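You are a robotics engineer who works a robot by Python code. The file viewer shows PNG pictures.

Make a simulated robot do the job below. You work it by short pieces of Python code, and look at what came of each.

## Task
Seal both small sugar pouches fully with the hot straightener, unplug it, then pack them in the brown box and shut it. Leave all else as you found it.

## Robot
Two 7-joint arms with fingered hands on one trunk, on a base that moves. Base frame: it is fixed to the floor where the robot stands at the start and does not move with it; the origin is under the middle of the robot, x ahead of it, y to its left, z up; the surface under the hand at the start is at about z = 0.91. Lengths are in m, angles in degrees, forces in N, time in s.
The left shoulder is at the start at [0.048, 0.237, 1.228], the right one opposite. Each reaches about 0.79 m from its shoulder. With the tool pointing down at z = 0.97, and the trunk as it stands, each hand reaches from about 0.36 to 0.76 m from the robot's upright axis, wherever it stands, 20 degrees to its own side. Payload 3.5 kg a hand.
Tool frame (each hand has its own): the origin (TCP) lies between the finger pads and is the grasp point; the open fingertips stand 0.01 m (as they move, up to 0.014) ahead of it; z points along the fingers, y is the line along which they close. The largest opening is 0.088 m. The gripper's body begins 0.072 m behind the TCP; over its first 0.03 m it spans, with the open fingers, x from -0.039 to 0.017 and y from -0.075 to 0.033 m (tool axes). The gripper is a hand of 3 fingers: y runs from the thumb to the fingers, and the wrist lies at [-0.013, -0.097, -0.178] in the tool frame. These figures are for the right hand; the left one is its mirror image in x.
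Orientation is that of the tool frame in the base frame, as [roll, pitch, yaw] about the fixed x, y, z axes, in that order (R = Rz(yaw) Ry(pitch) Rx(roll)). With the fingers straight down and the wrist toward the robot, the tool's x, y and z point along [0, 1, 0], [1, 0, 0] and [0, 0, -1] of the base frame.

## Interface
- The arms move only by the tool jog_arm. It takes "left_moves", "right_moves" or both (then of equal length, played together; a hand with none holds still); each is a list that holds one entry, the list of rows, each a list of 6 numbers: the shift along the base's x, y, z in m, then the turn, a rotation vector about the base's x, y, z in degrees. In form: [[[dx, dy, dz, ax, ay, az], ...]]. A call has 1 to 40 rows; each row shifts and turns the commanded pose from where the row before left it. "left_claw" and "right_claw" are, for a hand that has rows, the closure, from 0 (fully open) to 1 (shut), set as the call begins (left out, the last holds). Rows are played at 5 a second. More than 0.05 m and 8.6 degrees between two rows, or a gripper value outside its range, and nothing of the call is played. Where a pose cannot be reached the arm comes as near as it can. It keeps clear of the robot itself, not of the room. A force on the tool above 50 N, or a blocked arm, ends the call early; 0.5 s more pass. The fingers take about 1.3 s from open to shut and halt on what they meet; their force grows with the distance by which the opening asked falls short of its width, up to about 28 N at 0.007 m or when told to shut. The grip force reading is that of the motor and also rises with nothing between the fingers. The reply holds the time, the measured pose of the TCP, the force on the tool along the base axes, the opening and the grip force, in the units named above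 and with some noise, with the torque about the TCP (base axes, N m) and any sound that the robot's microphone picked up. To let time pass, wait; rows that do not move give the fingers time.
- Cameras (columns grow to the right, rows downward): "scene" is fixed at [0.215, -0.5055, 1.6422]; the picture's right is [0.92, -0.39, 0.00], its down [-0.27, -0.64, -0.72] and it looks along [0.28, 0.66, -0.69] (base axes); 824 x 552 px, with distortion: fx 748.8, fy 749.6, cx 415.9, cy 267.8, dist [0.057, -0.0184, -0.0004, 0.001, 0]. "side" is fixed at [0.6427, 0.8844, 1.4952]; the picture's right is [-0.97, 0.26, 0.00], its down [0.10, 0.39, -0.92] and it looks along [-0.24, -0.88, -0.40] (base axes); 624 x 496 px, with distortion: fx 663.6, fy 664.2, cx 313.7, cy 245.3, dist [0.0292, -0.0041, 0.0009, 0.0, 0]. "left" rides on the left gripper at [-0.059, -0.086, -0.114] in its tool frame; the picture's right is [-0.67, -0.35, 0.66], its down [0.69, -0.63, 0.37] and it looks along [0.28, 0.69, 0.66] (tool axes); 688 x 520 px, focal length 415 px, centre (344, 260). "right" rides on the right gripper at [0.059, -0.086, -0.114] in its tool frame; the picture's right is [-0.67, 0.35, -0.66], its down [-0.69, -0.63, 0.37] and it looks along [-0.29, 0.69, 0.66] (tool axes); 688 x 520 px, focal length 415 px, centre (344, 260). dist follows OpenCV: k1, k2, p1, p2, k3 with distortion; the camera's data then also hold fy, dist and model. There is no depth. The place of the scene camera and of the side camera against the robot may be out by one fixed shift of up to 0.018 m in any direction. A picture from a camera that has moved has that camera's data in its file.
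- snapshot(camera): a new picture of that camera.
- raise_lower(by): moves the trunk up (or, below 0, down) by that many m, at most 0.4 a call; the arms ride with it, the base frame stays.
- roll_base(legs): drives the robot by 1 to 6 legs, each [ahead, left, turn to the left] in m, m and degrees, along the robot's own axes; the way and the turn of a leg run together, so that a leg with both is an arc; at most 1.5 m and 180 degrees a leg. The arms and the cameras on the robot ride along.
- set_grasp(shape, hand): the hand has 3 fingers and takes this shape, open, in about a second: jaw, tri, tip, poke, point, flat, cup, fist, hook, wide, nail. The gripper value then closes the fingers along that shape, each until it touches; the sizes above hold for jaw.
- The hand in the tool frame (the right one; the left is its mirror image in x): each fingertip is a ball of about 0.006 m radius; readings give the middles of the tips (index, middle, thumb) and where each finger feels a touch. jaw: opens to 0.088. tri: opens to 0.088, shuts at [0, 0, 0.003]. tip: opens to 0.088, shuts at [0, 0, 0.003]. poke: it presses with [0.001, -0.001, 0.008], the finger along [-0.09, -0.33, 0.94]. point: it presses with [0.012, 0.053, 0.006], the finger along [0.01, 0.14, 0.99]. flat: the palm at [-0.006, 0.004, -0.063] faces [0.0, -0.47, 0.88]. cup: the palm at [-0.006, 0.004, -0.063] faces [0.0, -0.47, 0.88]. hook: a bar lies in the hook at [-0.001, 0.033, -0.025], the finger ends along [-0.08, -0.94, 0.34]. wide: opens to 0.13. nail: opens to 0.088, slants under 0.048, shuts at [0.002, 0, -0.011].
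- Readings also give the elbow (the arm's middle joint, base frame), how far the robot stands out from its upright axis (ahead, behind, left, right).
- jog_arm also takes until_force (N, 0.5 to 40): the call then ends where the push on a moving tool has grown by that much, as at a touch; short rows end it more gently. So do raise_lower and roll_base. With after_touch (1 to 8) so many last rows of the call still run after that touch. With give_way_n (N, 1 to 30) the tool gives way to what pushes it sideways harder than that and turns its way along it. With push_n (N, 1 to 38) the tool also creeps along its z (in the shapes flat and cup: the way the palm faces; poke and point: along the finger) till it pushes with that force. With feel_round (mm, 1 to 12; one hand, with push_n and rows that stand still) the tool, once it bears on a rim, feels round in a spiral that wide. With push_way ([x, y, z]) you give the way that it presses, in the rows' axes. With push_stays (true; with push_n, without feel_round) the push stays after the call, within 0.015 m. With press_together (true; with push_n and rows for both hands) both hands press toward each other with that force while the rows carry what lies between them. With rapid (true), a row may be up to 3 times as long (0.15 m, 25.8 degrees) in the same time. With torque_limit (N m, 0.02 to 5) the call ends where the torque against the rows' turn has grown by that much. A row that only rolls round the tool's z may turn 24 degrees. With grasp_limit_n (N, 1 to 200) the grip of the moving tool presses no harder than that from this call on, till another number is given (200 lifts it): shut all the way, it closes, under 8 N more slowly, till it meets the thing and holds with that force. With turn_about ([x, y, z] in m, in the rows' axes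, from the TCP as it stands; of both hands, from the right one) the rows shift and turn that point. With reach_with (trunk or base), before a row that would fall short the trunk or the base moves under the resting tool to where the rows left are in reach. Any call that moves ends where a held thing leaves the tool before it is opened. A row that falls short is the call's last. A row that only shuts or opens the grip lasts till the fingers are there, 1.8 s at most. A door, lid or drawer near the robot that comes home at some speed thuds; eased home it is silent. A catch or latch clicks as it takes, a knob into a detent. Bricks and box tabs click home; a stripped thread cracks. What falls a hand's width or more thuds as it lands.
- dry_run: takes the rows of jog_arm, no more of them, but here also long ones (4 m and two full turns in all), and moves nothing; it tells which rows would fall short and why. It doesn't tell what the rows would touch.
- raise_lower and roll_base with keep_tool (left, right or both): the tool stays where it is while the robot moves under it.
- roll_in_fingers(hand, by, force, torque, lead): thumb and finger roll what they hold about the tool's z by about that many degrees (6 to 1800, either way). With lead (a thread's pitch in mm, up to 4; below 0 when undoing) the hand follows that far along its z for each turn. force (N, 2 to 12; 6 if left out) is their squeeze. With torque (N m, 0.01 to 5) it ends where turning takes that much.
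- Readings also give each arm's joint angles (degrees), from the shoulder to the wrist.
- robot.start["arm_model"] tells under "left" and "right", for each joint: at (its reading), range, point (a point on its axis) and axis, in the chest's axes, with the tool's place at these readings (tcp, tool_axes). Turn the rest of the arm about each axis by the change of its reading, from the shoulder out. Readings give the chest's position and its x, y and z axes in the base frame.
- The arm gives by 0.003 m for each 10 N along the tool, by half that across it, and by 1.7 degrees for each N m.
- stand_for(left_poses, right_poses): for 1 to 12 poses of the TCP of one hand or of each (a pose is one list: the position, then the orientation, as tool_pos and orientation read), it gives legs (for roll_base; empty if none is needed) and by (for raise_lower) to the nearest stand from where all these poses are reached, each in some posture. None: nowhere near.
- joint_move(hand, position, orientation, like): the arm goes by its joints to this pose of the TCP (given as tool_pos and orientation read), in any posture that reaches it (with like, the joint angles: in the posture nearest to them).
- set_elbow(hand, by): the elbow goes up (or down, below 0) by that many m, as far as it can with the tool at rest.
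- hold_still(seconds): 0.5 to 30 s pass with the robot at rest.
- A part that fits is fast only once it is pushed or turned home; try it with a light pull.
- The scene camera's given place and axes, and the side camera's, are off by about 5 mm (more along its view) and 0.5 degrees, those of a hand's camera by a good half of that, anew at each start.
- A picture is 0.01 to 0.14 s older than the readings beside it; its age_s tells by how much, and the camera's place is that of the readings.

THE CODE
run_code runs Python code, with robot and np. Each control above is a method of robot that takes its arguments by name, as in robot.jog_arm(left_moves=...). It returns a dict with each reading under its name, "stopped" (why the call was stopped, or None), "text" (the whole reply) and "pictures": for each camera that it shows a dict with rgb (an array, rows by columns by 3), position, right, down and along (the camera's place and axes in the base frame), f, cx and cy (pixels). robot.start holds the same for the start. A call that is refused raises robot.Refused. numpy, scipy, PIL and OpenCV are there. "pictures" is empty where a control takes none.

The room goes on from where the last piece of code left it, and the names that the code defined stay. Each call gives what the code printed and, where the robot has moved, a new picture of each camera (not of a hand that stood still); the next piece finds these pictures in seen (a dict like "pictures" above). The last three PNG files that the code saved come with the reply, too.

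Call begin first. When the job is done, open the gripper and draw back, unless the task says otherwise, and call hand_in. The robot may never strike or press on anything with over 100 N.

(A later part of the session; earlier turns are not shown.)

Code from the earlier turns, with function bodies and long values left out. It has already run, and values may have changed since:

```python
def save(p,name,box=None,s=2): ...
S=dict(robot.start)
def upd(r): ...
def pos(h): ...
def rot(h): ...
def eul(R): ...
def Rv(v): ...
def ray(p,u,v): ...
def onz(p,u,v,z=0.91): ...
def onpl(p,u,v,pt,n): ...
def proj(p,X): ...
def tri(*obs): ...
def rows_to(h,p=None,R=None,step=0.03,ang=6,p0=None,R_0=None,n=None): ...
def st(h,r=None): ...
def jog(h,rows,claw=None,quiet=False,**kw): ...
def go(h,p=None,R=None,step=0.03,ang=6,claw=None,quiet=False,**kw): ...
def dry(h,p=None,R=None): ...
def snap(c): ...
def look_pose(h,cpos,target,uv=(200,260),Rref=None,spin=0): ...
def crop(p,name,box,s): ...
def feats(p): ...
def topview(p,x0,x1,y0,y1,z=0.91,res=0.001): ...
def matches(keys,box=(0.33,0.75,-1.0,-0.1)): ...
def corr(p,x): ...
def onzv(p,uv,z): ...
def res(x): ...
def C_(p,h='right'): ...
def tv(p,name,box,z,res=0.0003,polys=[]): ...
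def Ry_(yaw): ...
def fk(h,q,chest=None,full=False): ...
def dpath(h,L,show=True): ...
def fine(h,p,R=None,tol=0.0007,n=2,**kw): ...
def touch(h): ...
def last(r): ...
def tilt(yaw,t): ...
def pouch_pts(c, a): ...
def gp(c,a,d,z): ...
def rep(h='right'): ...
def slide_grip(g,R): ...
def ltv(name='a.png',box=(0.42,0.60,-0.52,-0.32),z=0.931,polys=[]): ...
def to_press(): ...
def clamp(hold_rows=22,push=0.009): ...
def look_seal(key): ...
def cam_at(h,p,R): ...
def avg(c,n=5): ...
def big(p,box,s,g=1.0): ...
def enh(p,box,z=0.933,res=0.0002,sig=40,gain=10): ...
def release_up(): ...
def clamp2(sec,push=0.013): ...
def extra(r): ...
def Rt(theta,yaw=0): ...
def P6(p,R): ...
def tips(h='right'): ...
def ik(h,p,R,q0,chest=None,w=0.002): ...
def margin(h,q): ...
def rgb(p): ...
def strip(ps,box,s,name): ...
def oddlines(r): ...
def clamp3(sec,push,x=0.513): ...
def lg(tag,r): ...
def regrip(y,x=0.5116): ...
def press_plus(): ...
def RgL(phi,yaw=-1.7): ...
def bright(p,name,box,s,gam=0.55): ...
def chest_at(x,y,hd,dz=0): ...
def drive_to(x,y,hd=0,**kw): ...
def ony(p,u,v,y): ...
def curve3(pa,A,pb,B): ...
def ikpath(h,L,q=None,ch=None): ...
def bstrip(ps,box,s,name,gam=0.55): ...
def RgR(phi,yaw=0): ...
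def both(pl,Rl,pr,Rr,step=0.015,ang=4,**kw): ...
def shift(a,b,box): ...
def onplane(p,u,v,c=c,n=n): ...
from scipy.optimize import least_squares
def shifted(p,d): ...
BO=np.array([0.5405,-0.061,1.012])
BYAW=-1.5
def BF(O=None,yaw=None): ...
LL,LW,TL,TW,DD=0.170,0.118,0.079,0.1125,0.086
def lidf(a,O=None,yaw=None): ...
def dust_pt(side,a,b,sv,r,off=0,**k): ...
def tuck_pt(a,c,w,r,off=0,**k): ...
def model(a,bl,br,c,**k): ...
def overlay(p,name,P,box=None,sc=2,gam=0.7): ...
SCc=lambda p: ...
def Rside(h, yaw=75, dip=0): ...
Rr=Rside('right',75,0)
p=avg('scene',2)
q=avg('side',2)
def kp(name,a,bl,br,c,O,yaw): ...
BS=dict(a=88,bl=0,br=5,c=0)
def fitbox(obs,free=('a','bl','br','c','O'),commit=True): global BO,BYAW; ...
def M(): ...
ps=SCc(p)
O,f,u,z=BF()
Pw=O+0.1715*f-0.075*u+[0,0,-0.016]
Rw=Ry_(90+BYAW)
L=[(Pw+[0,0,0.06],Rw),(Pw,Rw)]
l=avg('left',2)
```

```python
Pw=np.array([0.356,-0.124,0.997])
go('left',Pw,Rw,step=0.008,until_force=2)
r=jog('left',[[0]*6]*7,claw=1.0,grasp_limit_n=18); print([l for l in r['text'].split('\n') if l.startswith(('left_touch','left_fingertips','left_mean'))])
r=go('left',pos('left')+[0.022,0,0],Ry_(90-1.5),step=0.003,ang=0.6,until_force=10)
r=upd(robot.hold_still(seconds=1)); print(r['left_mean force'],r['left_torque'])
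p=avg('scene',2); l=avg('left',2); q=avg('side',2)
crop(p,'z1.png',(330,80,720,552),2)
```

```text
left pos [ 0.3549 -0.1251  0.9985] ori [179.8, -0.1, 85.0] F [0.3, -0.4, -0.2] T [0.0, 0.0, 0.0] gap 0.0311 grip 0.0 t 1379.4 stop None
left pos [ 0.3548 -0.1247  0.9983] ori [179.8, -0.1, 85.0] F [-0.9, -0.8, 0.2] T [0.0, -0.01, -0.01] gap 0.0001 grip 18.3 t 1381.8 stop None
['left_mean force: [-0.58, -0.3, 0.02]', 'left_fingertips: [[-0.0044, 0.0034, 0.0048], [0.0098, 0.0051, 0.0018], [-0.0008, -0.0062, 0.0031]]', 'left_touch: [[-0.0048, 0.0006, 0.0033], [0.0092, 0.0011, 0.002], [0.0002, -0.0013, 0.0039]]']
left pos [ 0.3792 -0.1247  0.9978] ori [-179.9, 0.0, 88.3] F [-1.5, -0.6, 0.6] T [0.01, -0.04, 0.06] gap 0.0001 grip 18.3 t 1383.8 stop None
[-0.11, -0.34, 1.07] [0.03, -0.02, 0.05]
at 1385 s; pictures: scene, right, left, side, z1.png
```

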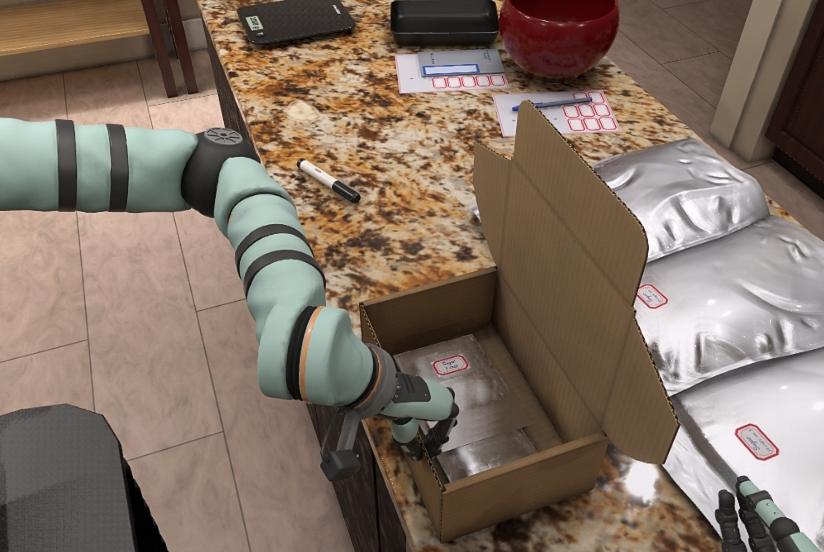

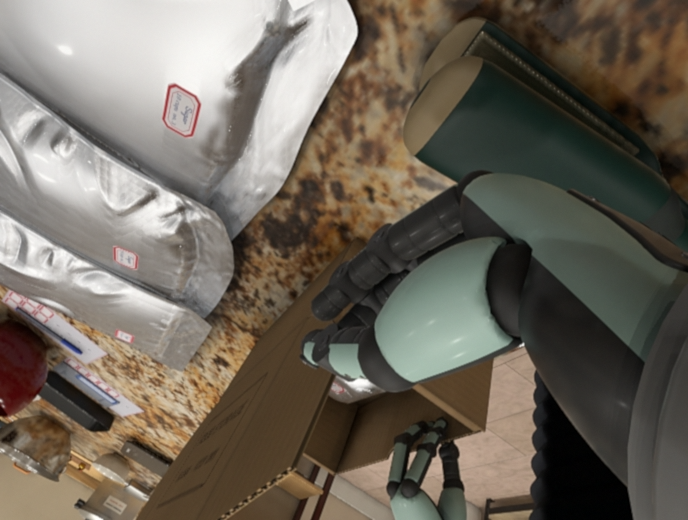

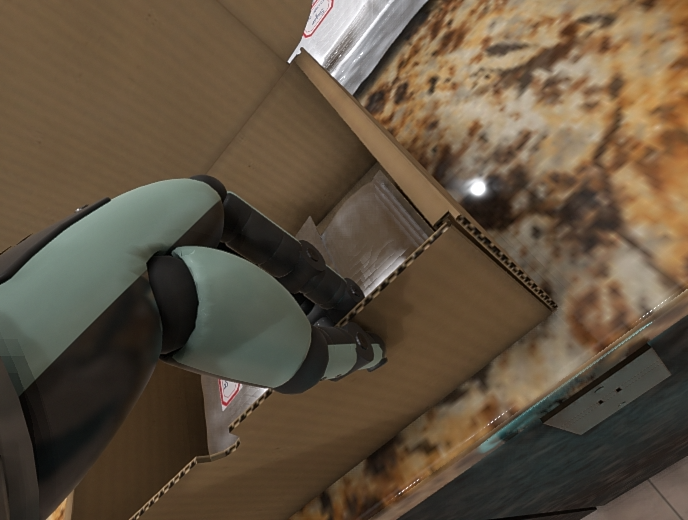

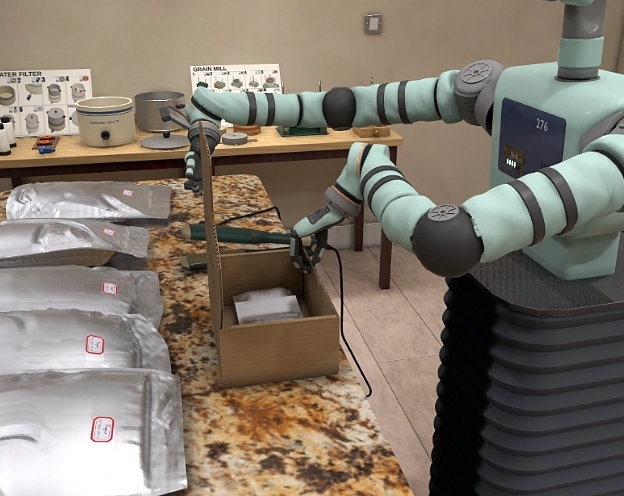

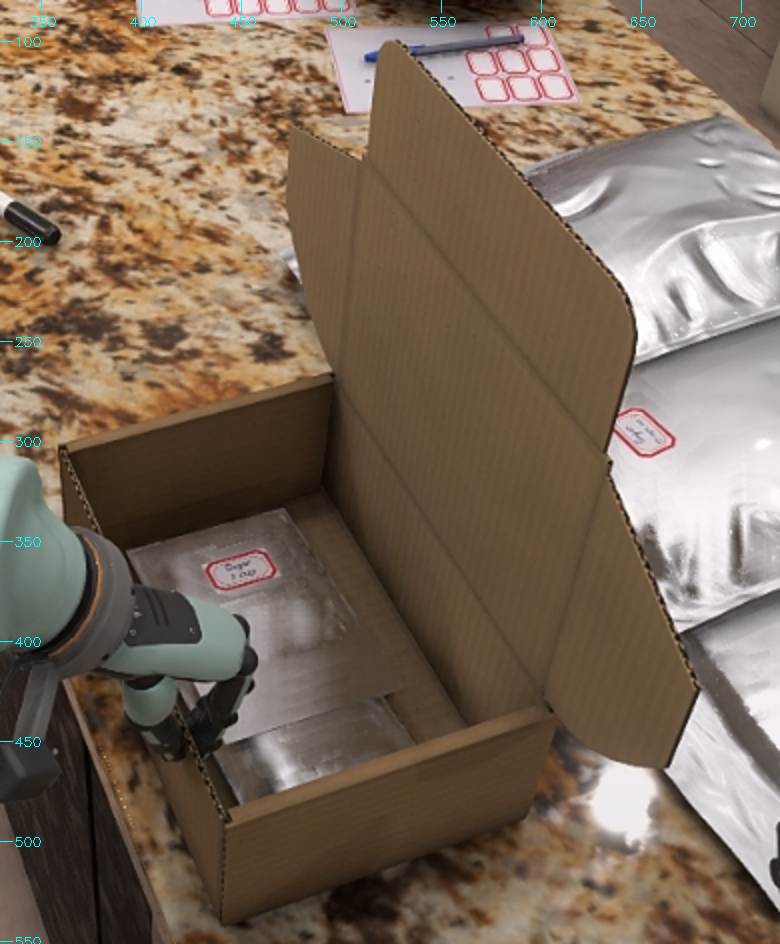

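```python
ps=SCc(p); cp=lambda X,Y:(330+X/2-0.25,80+Y/2-0.25)
fitbox([(ps,'dLt',cp(291,125)),(ps,'tL',cp(364,158)),(ps,'tR',cp(606,457)),(ps,'dRt',cp(697,688)),(ps,'dRb',cp(666,766)),(ps,'FL',cp(61,446)),(ps,'FR',cp(226,824)),(ps,'BR',cp(553,714))])
def fold_pt(side,b,a=None,sv=0.08,r=0.068):
    a=BS['a'] if a is None else a
    return dust_pt(side,a,b,sv,r,off=0.018-0.007*min(1,max(b,0)/70))
go('right',(0.575,-0.31,1.092),Rr,step=0.01,quiet=True)
go('right',fold_pt(-1,-6),Rr,step=0.01,until_force=3)
for b in (5,20,35,50,65):
    r=go('right',fold_pt(-1,b),Rr,step=0.005,quiet=True,until_force=6)
    r=jog('right',[[0]*6]*4,quiet=True); print(b,pos('right').round(3),r['right_mean force'],r['left_mean force'],r['stopped'],oddlines(r))
p=snap('scene'); overlay(SCc(p),'z1.png',model(BS['a'],0,65,0),(330,80,720,552))
```

```text
{'a': 89.2, 'bl': 0.2, 'br': 4.7, 'c': -0.0, 'Ox': 555.9, 'Oy': -58.2, 'yaw': -2.7} res [1.  1.2 1.4 1.1 0.8 1.6 0.5 0.4]
right pos [ 0.5735 -0.2421  1.0906] ori [-90.0, 0.1, -14.9] F [0.1, 0.1, 0.3] T [-0.02, 0.0, 0.05] gap 0.0047 grip 0.1 t 1389.3 stop None
5 [ 0.556 -0.246  1.093] [0.25, -0.2, -0.06] [-1.21, -0.44, 1.32] None []
20 [ 0.538 -0.245  1.089] [1.15, 0.0, -0.05] [-1.64, -0.72, 1.41] None []
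35 [ 0.521 -0.238  1.094] [1.58, -0.93, -0.4] [-1.58, 0.61, 1.53] None []
50 [ 0.502 -0.227  1.092] [1.17, -1.37, 0.18] [-1.19, 0.68, 1.36] None []
65 [ 0.491 -0.214  1.09 ] [1.26, -1.93, 0.09] [-1.31, 0.9, 1.61] None []
at 1401 s; pictures: scene, right, side, z1.png
```

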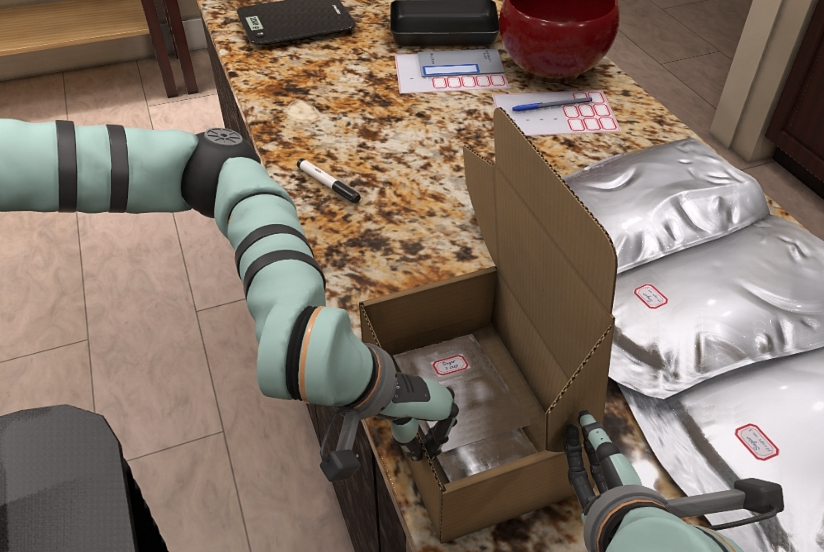

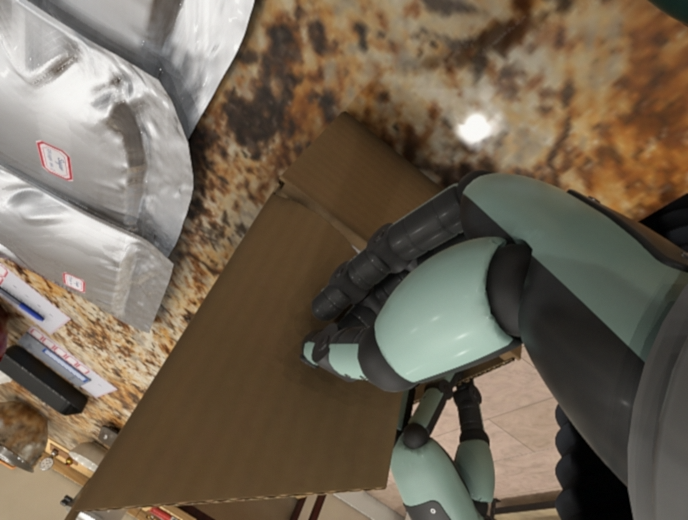

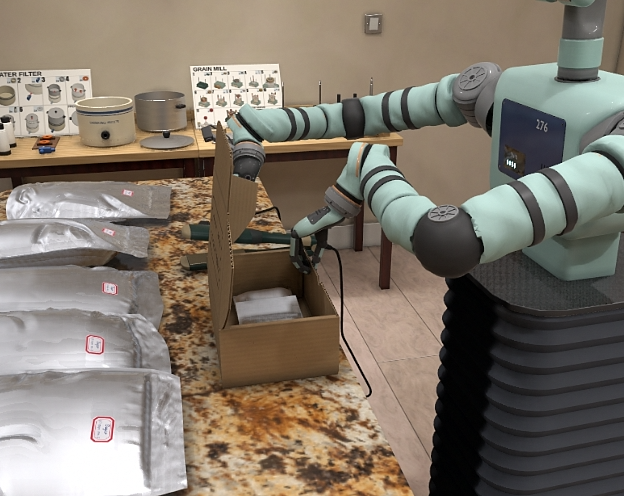

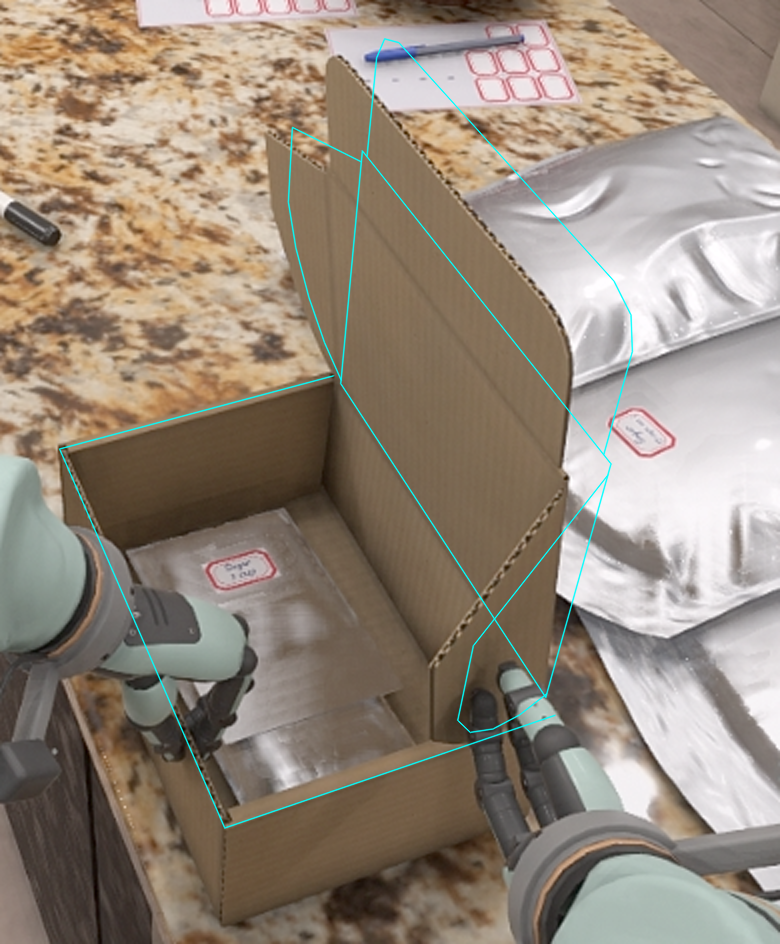

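```python
for b in (78,90,104):
    r=go('right',fold_pt(-1,b,a=84),Rr,step=0.005,quiet=True,until_force=6)
    r=jog('right',[[0]*6]*4,quiet=True); print(b,pos('right').round(3),r['right_mean force'],r['left_mean force'],r['stopped'],oddlines(r))
p0=snap('scene'); overlay(SCc(p0),'z1.png',model(84,0,104,0),(330,80,720,552))
go('right',pos('right')+[-0.003,-0.06,0],Rr,step=0.008)
robot.hold_still(seconds=1)
p=avg('scene',2); overlay(SCc(p),'z2.png',model(86,0,90,0),(330,80,720,552))
```

```text
78 [ 0.475 -0.196  1.085] [0.24, -1.11, 0.74] [-1.14, 1.07, 1.38] None []
90 [ 0.475 -0.185  1.086] [0.07, -1.33, 0.25] [-1.17, 1.01, 1.92] None []
104 [ 0.474 -0.168  1.082] [0.41, -1.17, -0.04] [-0.74, 0.72, 1.97] None []
right pos [ 0.4708 -0.2268  1.0825] ori [-90.1, 0.0, -14.8] F [-0.2, -0.1, -0.4] T [-0.01, 0.02, 0.01] gap 0.0048 grip 0.0 t 1409.8 stop None
at 1411 s; pictures: scene, right, side, z1.png, z2.png
```

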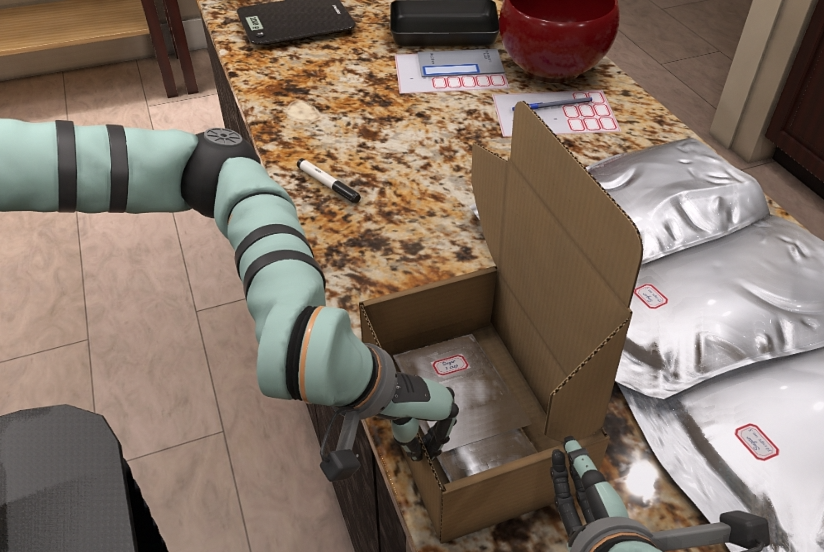

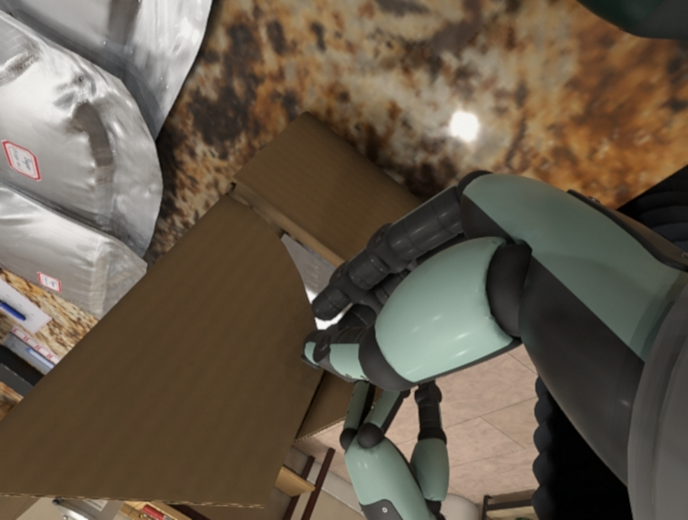

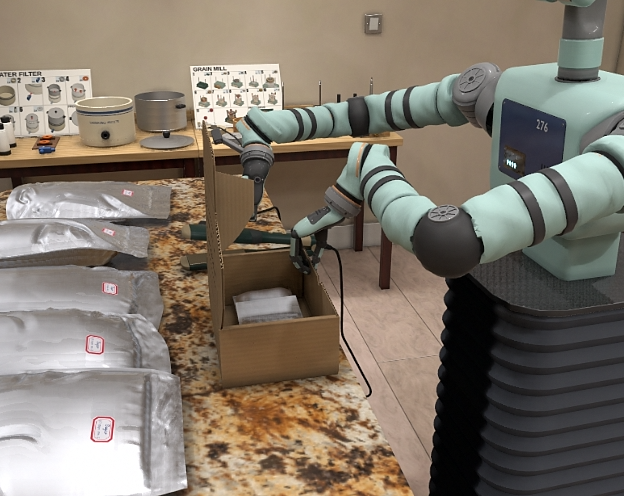

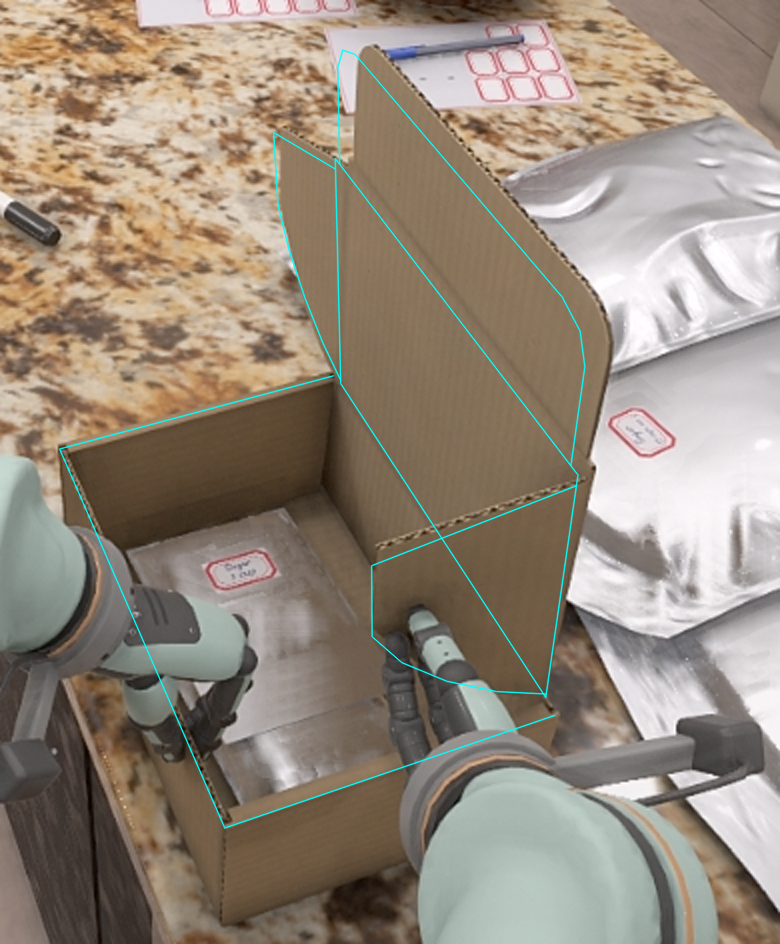

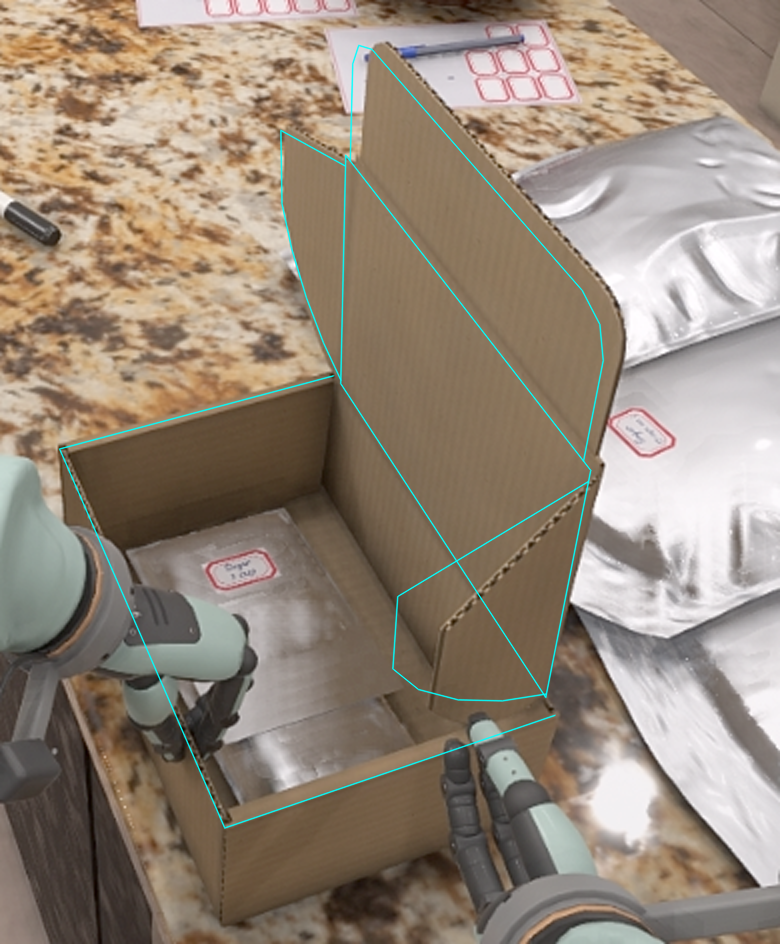

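```python
ps=SCc(p)
fitbox([(ps,'dLt',cp(286,129)),(ps,'tL',cp(359,160)),(ps,'tR',cp(598,458)),(ps,'dRt',cp(441,628)),(ps,'dRb',cp(432,706))],free=('a','br'))
go('right',fold_pt(-1,70,a=87,sv=0.09,r=0.066),Rr,step=0.01,quiet=True)
for b in (90,105,118,128):
    r=go('right',fold_pt(-1,b,a=87,sv=0.09,r=0.066),Rr,step=0.006,quiet=True,until_force=6)
r=jog('right',[[0]*6]*6,quiet=True); print(b,pos('right').round(3),r['right_mean force'],r['left_mean force'],r['stopped'],oddlines(r))
p0=snap('scene'); overlay(SCc(p0),'z1.png',model(87,0,128,0),(330,80,720,552))
go('right',pos('right')+[-0.015,-0.085,0],Rr,step=0.008)
robot.hold_still(seconds=1)
p=avg('scene',2); overlay(SCc(p),'z2.png',model(88,0,90,0),(330,80,720,552))
```

```text
{'a': 88.0, 'bl': 0.2, 'br': 73.7, 'c': -0.0, 'Ox': 555.9, 'Oy': -58.2, 'yaw': -2.7} res [0.4 1.1 1.1 1.1 1.1]
128 [ 0.488 -0.14   1.1  ] [-0.51, -1.8, 0.07] [-0.25, 1.13, 1.04] None []
right pos [ 0.4731 -0.2263  1.0998] ori [-90.1, 0.2, -14.9] F [-0.2, 0.7, 0.0] T [0.01, -0.01, -0.01] gap 0.0036 grip 0.1 t 1420.4 stop None
at 1421 s; pictures: scene, right, side, z1.png, z2.png
```

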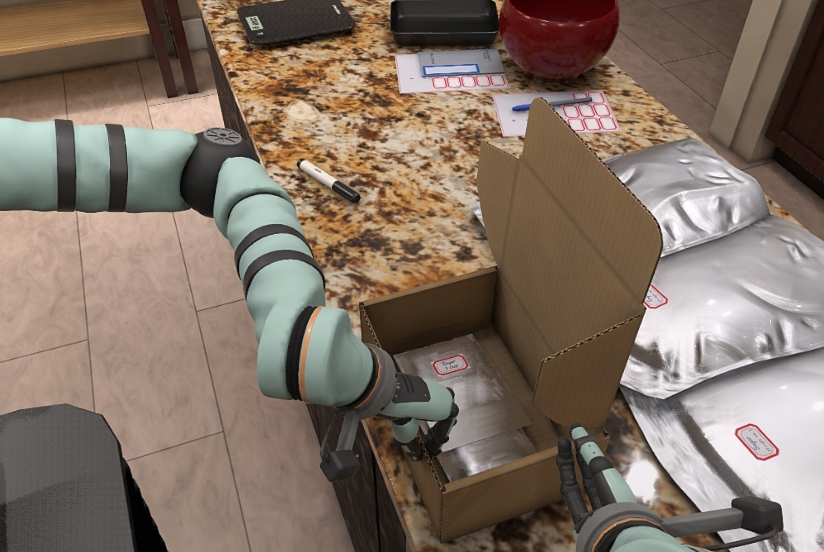

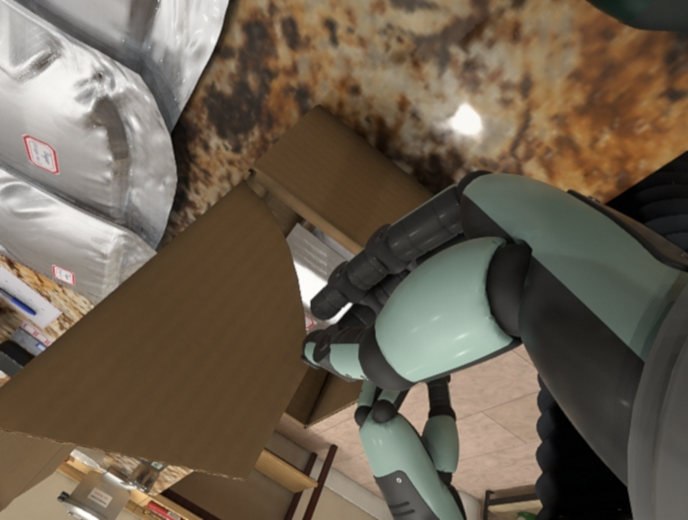

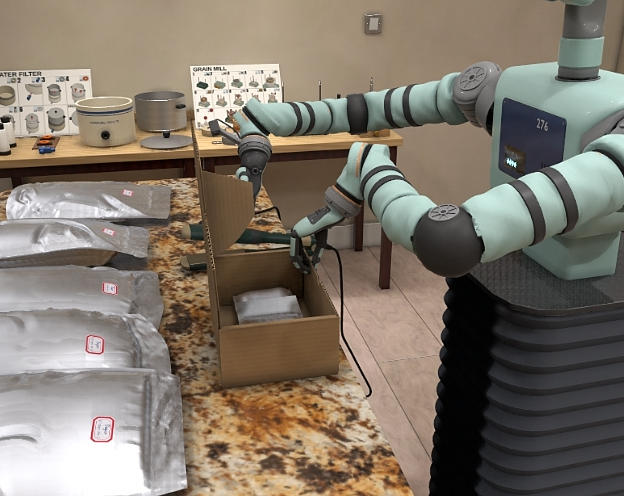

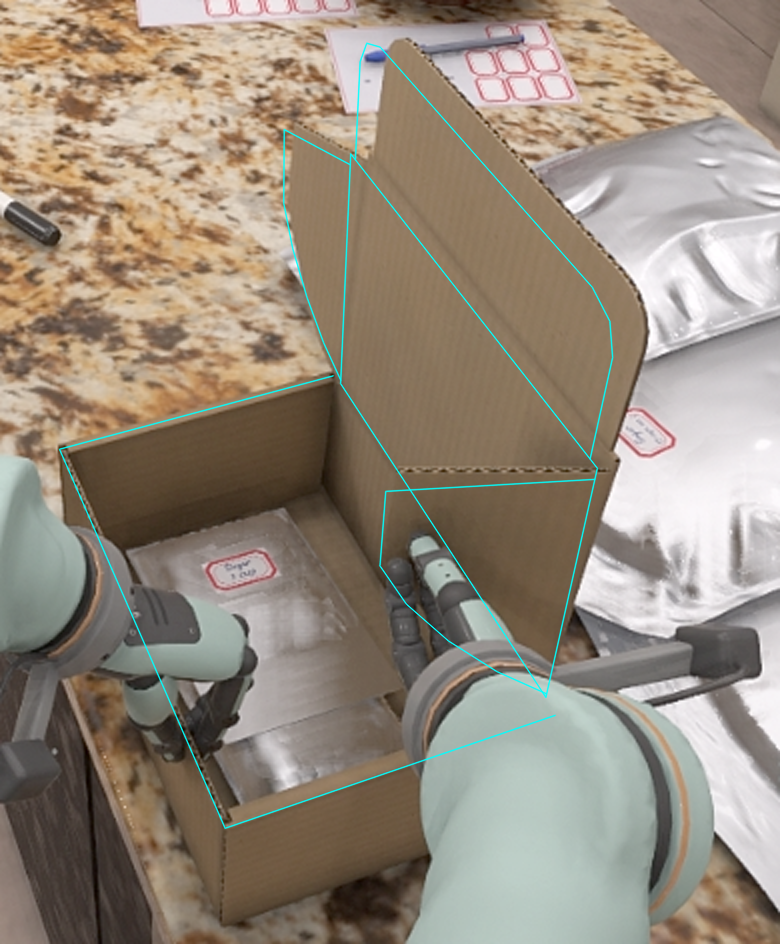

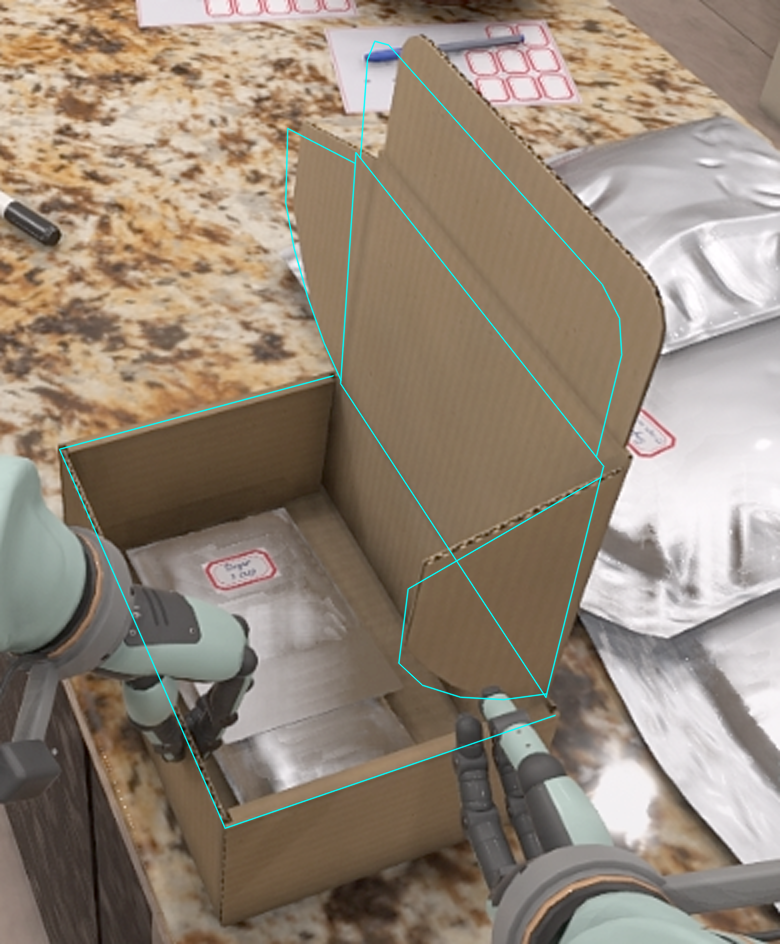

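```python
ps=SCc(p)
fitbox([(ps,'dLt',cp(301,123)),(ps,'tL',cp(381,155)),(ps,'tR',cp(626,449)),(ps,'dRt',cp(424,562)),(ps,'dRb',cp(409,640))],free=('a','br'))
Pw_left=pos('left').copy()
jog('left',[[0]*6]*4,claw=0.62,quiet=True)
go('left',pos('left')+[0,0,0.06],None,step=0.012,quiet=True)
go('left',(0.38,0.08,1.13),Ry_(80),step=0.03,quiet=True)
go('left',(0.45,0.20,1.15),Rside('left',50,20),step=0.03,claw=0.95,quiet=True)
O,f,u,z=BF(); Pw2=Pw_left+0.13*u; Rw2=Ry_(90+BYAW); print(Pw2)
go('right',(0.41,-0.27,1.12),Rside('right',60,30),step=0.025,quiet=True)
L=[((0.35,-0.20,1.10),Ry_(105)),((0.36,-0.02,1.08),Rw2),(Pw2+[0,0,0.045],Rw2)]
dpath('right',L); ikpath('right',L); print(S['right_joint angles'])
```

```text
{'a': 92.4, 'bl': 0.2, 'br': 93.7, 'c': -0.0, 'Ox': 555.9, 'Oy': -58.2, 'yaw': -2.6} res [0.8 1.2 1.2 0.6 1.1]
[0.3846 0.0051 0.9979]
13 every row is in reach
   [ 121.   69. -115.  133.   76.  -57.  102.] 0.0 0.0 11 [ 0.17 -0.47  1.41] [ 0.26 -0.24  1.28]
   [ 128.   26. -111.  109.   96.  -70.  137.] 0.0 0.0 35 [ 0.23 -0.26  1.43] [ 0.26 -0.03  1.26]
   [ 122.   19. -112.   99.   93.  -68.  135.] 0.0 0.0 35 [ 0.25 -0.23  1.39] [ 0.29 -0.    1.22]
[118.2, 80.7, -119.5, 113.3, 133.0, -52.9, 172.6]
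at 1436 s; pictures: scene, right, left, side
```

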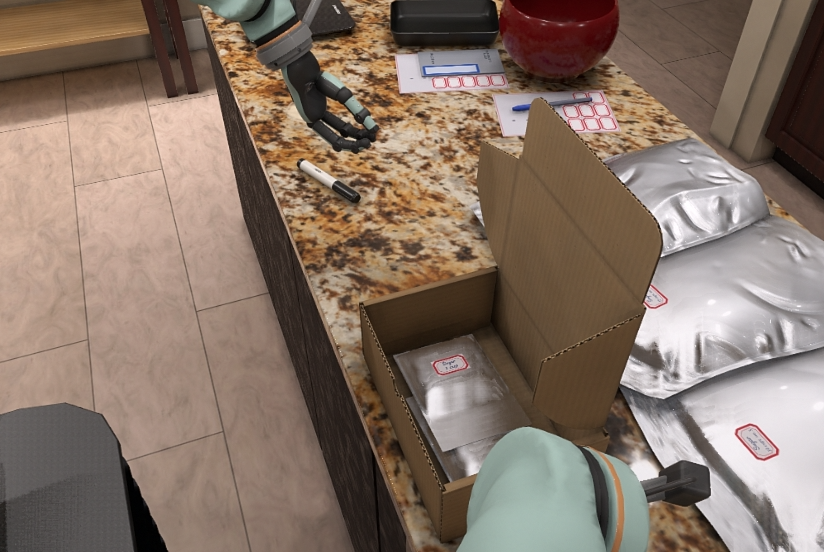

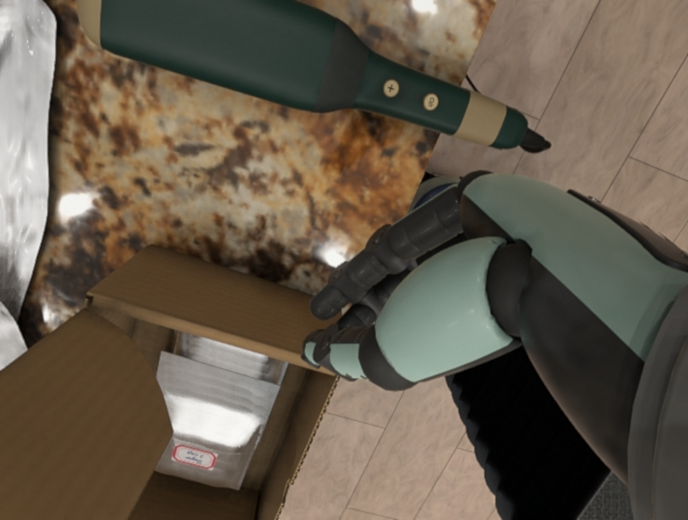

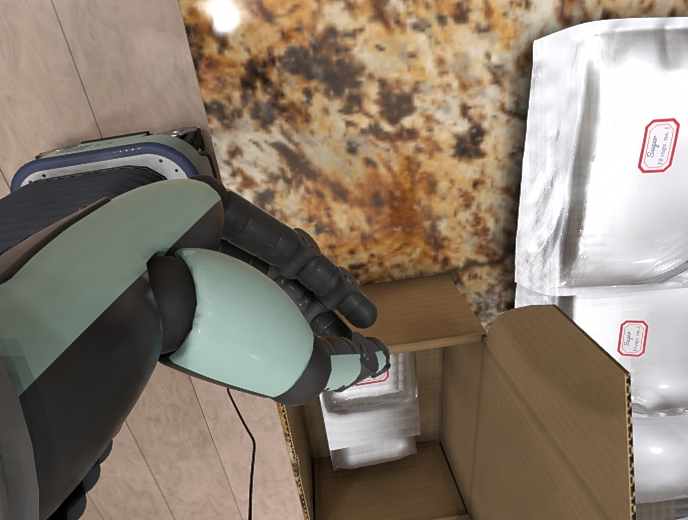

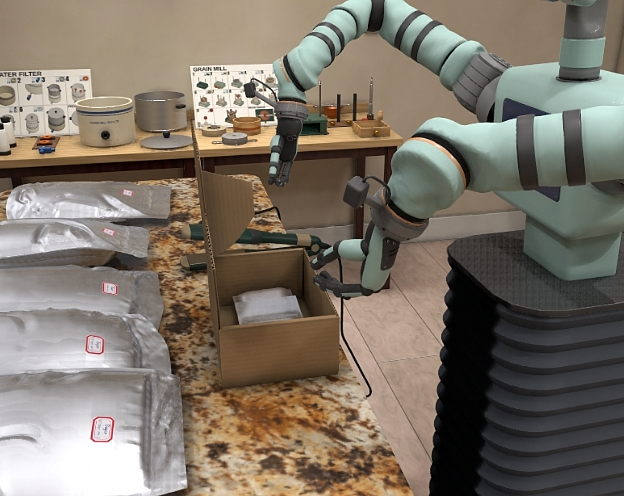

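```python
go('right',*L[0],step=0.03,claw=0.6,quiet=True)
upd(robot.set_elbow(hand='right',by=-0.25)); print(S['right_joint angles'],S['right_elbow'])
go('right',*L[1],step=0.03,quiet=True)
go('right',*L[2],step=0.02); print(S['right_joint angles'],S['right_elbow'])
rr=C_(avg('right',2)); overlay(rr,'z1.png',M()+[[Pw2,Pw2+[0,0,0.014]]],(0,100,488,520),2)
```

```text
[53.4, 52.2, -33.3, 132.6, 94.5, -120.7, 97.4] [0.1899, -0.4896, 1.1563]
right pos [0.3858 0.0046 1.0407] ori [179.7, 0.0, 87.4] F [-0.8, 0.2, 0.5] T [-0.05, 0.02, -0.01] gap 0.0334 grip 0.0 t 1446.2 stop None
[74.9, 16.2, -62.1, 99.7, 82.0, -129.2, 132.9] [0.2675, -0.286, 1.166]
at 1446 s; pictures: scene, right, side, z1.png
```

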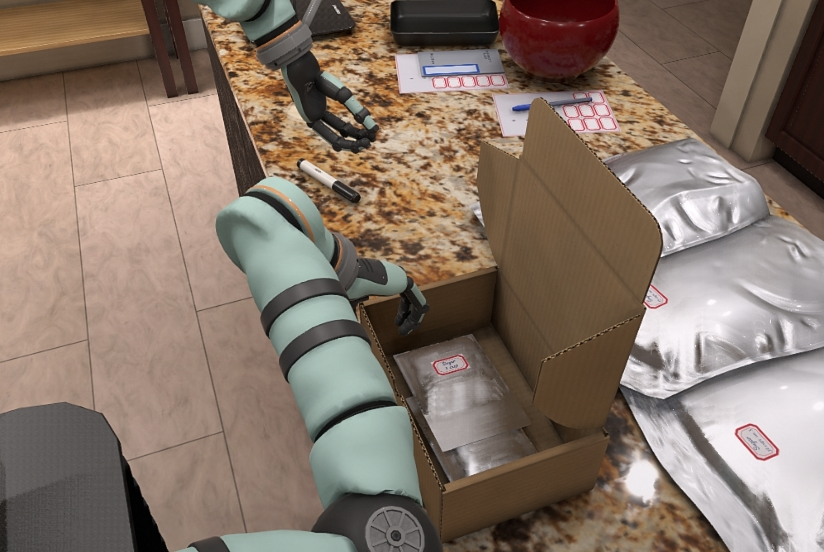

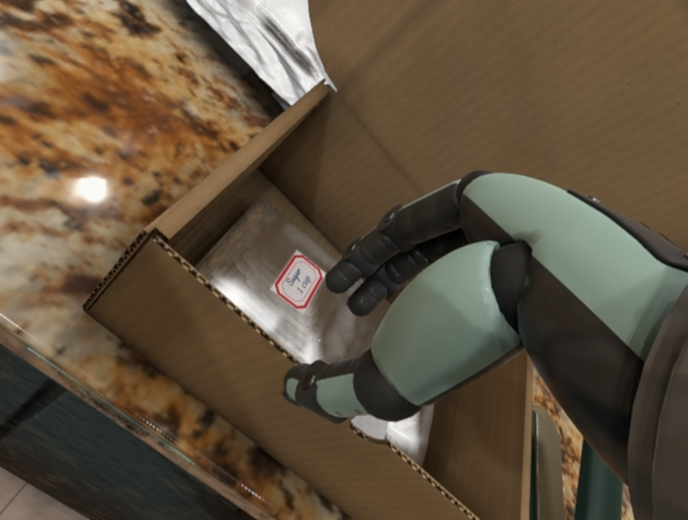

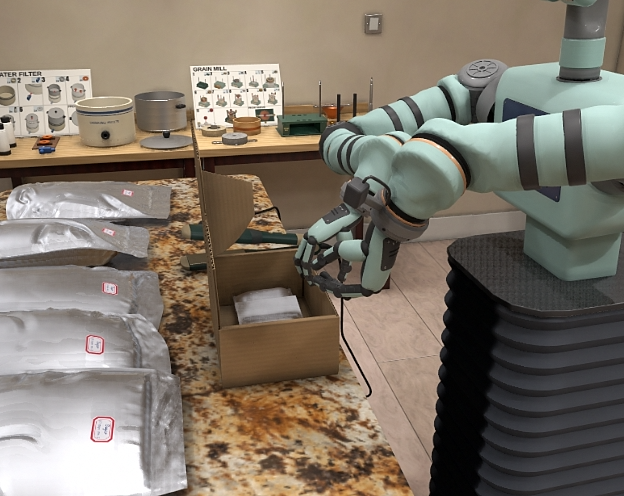

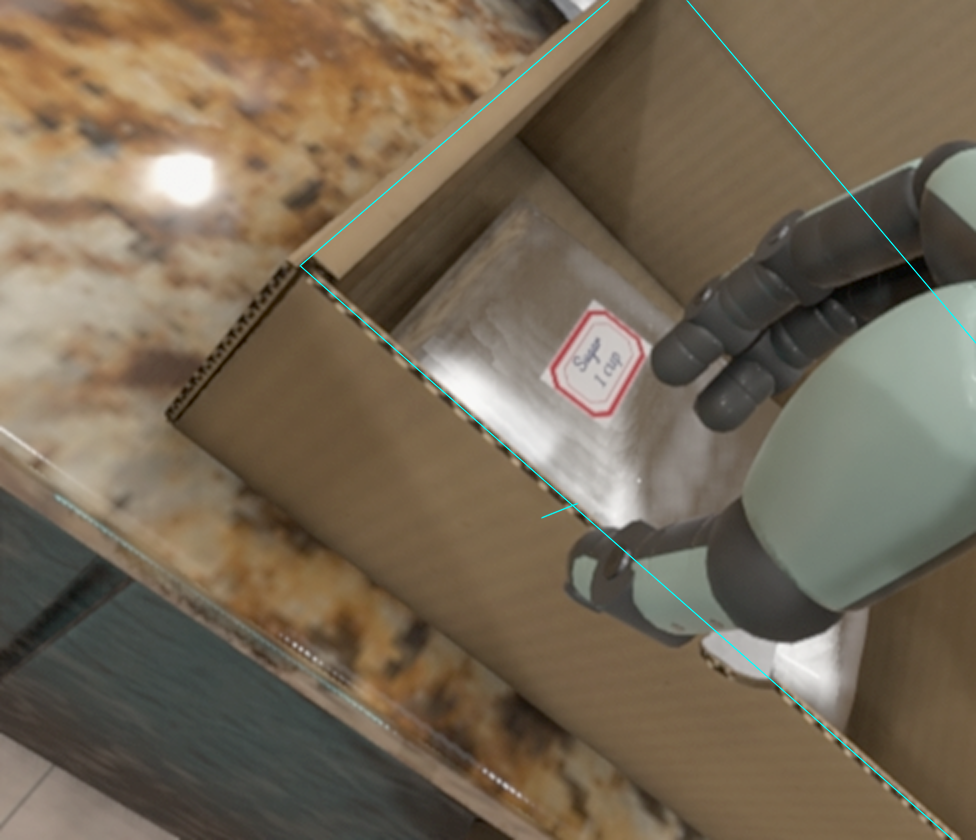

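```python
go('right',Pw2,Rw2,step=0.008,until_force=2)
r=jog('right',[[0]*6]*7,claw=1.0,grasp_limit_n=18); print([l for l in r['text'].split('\n') if l.startswith(('right_touch','right_mean'))])
Rl=Rside('left',78,0)
P0=fold_pt(1,-7,sv=0.085); print(P0)
L=[((0.50,0.215,1.11),Rl),((P0[0],0.20,P0[2]),Rl),(P0,Rl)]
dpath('left',L); ikpath('left',L)
for P_,R_ in L[:2]: go('left',P_,R_,step=0.02,quiet=True)
go('left',*L[2],step=0.01,until_force=2); print(S['left_joint angles'])
```

```text
right pos [0.3833 0.0074 0.9997] ori [-179.8, -0.2, 87.4] F [-0.3, -0.4, -0.3] T [-0.01, -0.01, 0.01] gap 0.0334 grip 0.1 t 1448.3 stop None
right pos [0.3845 0.0055 0.9992] ori [-179.9, -0.2, 87.4] F [0.2, 0.6, 0.7] T [-0.01, -0.01, -0.03] gap 0.0 grip 18.1 t 1451.7 stop None
['right_mean force: [0.67, -0.24, 0.05]', 'right_touch: [[0.006, 0.0003, 0.003], [-0.0095, -0.0005, 0.0029], [0.0001, -0.0027, 0.0022]]']
[0.5939 0.1236 1.0958]
5 left hand would fall short: row 4 (row 4: the arm is stretched; short by 0.009 m and 0.0 degrees; another posture of the arm reaches the last pose; with reach_with the robot looks for a place from which the rows are in reach)
   [ 63.  70. -60.  69. 163. -81. 124.] 0.0 0.0 1 [0.17 0.42 1.23] [0.45 0.39 1.21]
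   [  78.   39.  -56.   11.  163. -105.  119.] 0.004 1.3 1 [0.27 0.28 1.22] [0.54 0.37 1.19]
   [ 75.  41. -59.  33. 157. -89. 125.] 0.0 0.0 7 [0.26 0.29 1.21] [0.54 0.29 1.19]
left pos [0.5902 0.1243 1.0981] ori [-89.8, 0.2, -168.0] F [0.5, 0.1, 0.5] T [-0.02, 0.05, -0.01] gap 0.0041 grip 0.1 t 1459.5 stop None
[69.6, 41.3, -41.0, 39.8, 142.3, -92.7, 131.9]
at 1460 s; pictures: scene, right, left, side
```

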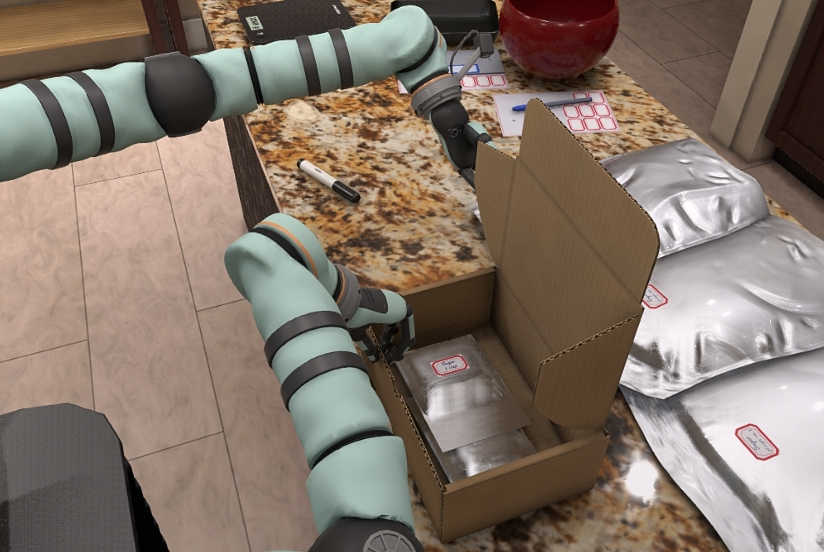

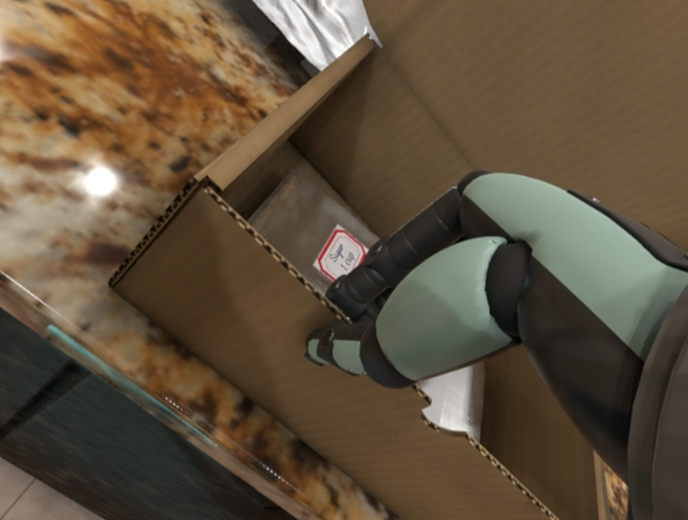

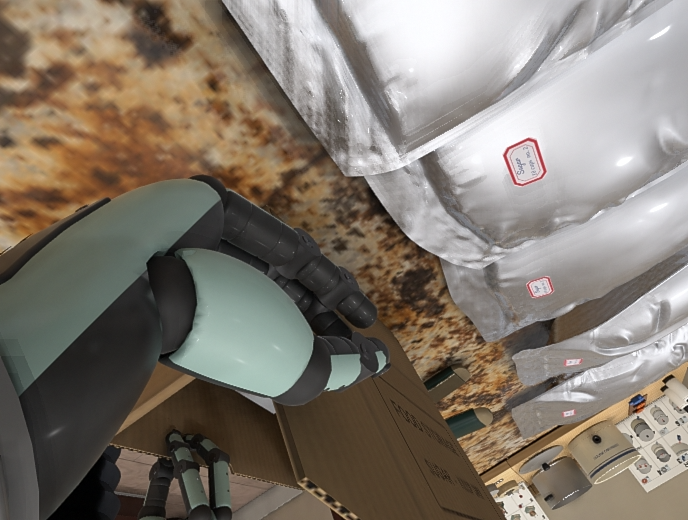

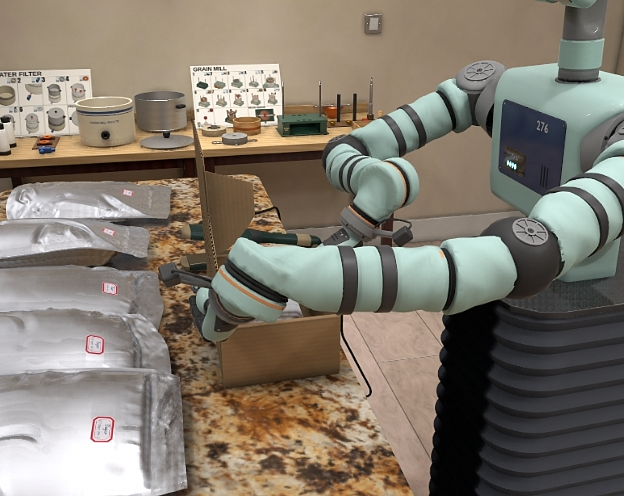

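```python
for b,a_ in ((5,91),(20,90),(35,89),(50,88),(65,87),(80,86),(95,86),(110,87),(120,87),(128,87)):
    r=go('left',fold_pt(1,b,a=a_,sv=0.085 if b<80 else 0.09,r=0.067),Rl,step=0.006,quiet=True,until_force=6)
    print(b,pos('left').round(3),S['left_wrist_force'],r['stopped'],oddlines(r))
    if r['stopped']: break
r=jog('left',[[0]*6]*6,quiet=True); print(r['left_mean force'])
p0=snap('scene'); overlay(SCc(p0),'z1.png',model(88,128,94,0),(330,80,720,552))
go('left',pos('left')+[-0.012,0.09,0],Rl,step=0.008)
robot.hold_still(seconds=1)
p=avg('scene',2); overlay(SCc(p),'z2.png',model(90,94,94,0),(330,80,720,552))
```

```text
5 [0.578 0.126 1.096] [-0.1, -0.9, -0.5] None []
20 [0.555 0.128 1.097] [0.7, 0.1, 0.3] None []
35 [0.538 0.123 1.097] [2.9, 0.4, -0.8] None []
50 [0.517 0.116 1.095] [2.7, 1.2, -1.0] None []
65 [0.503 0.101 1.093] [1.3, 1.3, 0.8] None []
80 [0.492 0.087 1.097] [2.0, 1.7, -0.3] None []
95 [0.487 0.067 1.097] [0.9, 1.2, -0.2] None []
110 [0.491 0.05  1.1  ] [0.5, 2.2, 1.1] None []
120 [0.49  0.039 1.098] [-0.8, 1.8, -0.3] None []
128 [0.497 0.03  1.099] [-1.5, 2.7, -0.2] None []
[-0.36, 1.91, 0.14]
left pos [0.485  0.1193 1.0979] ori [-90.1, -0.1, -167.8] F [-0.7, 0.1, 0.5] T [0.02, 0.0, -0.01] gap 0.0035 grip 0.1 t 1475.3 stop None
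at 1476 s; pictures: scene, left, side, z1.png, z2.png
```

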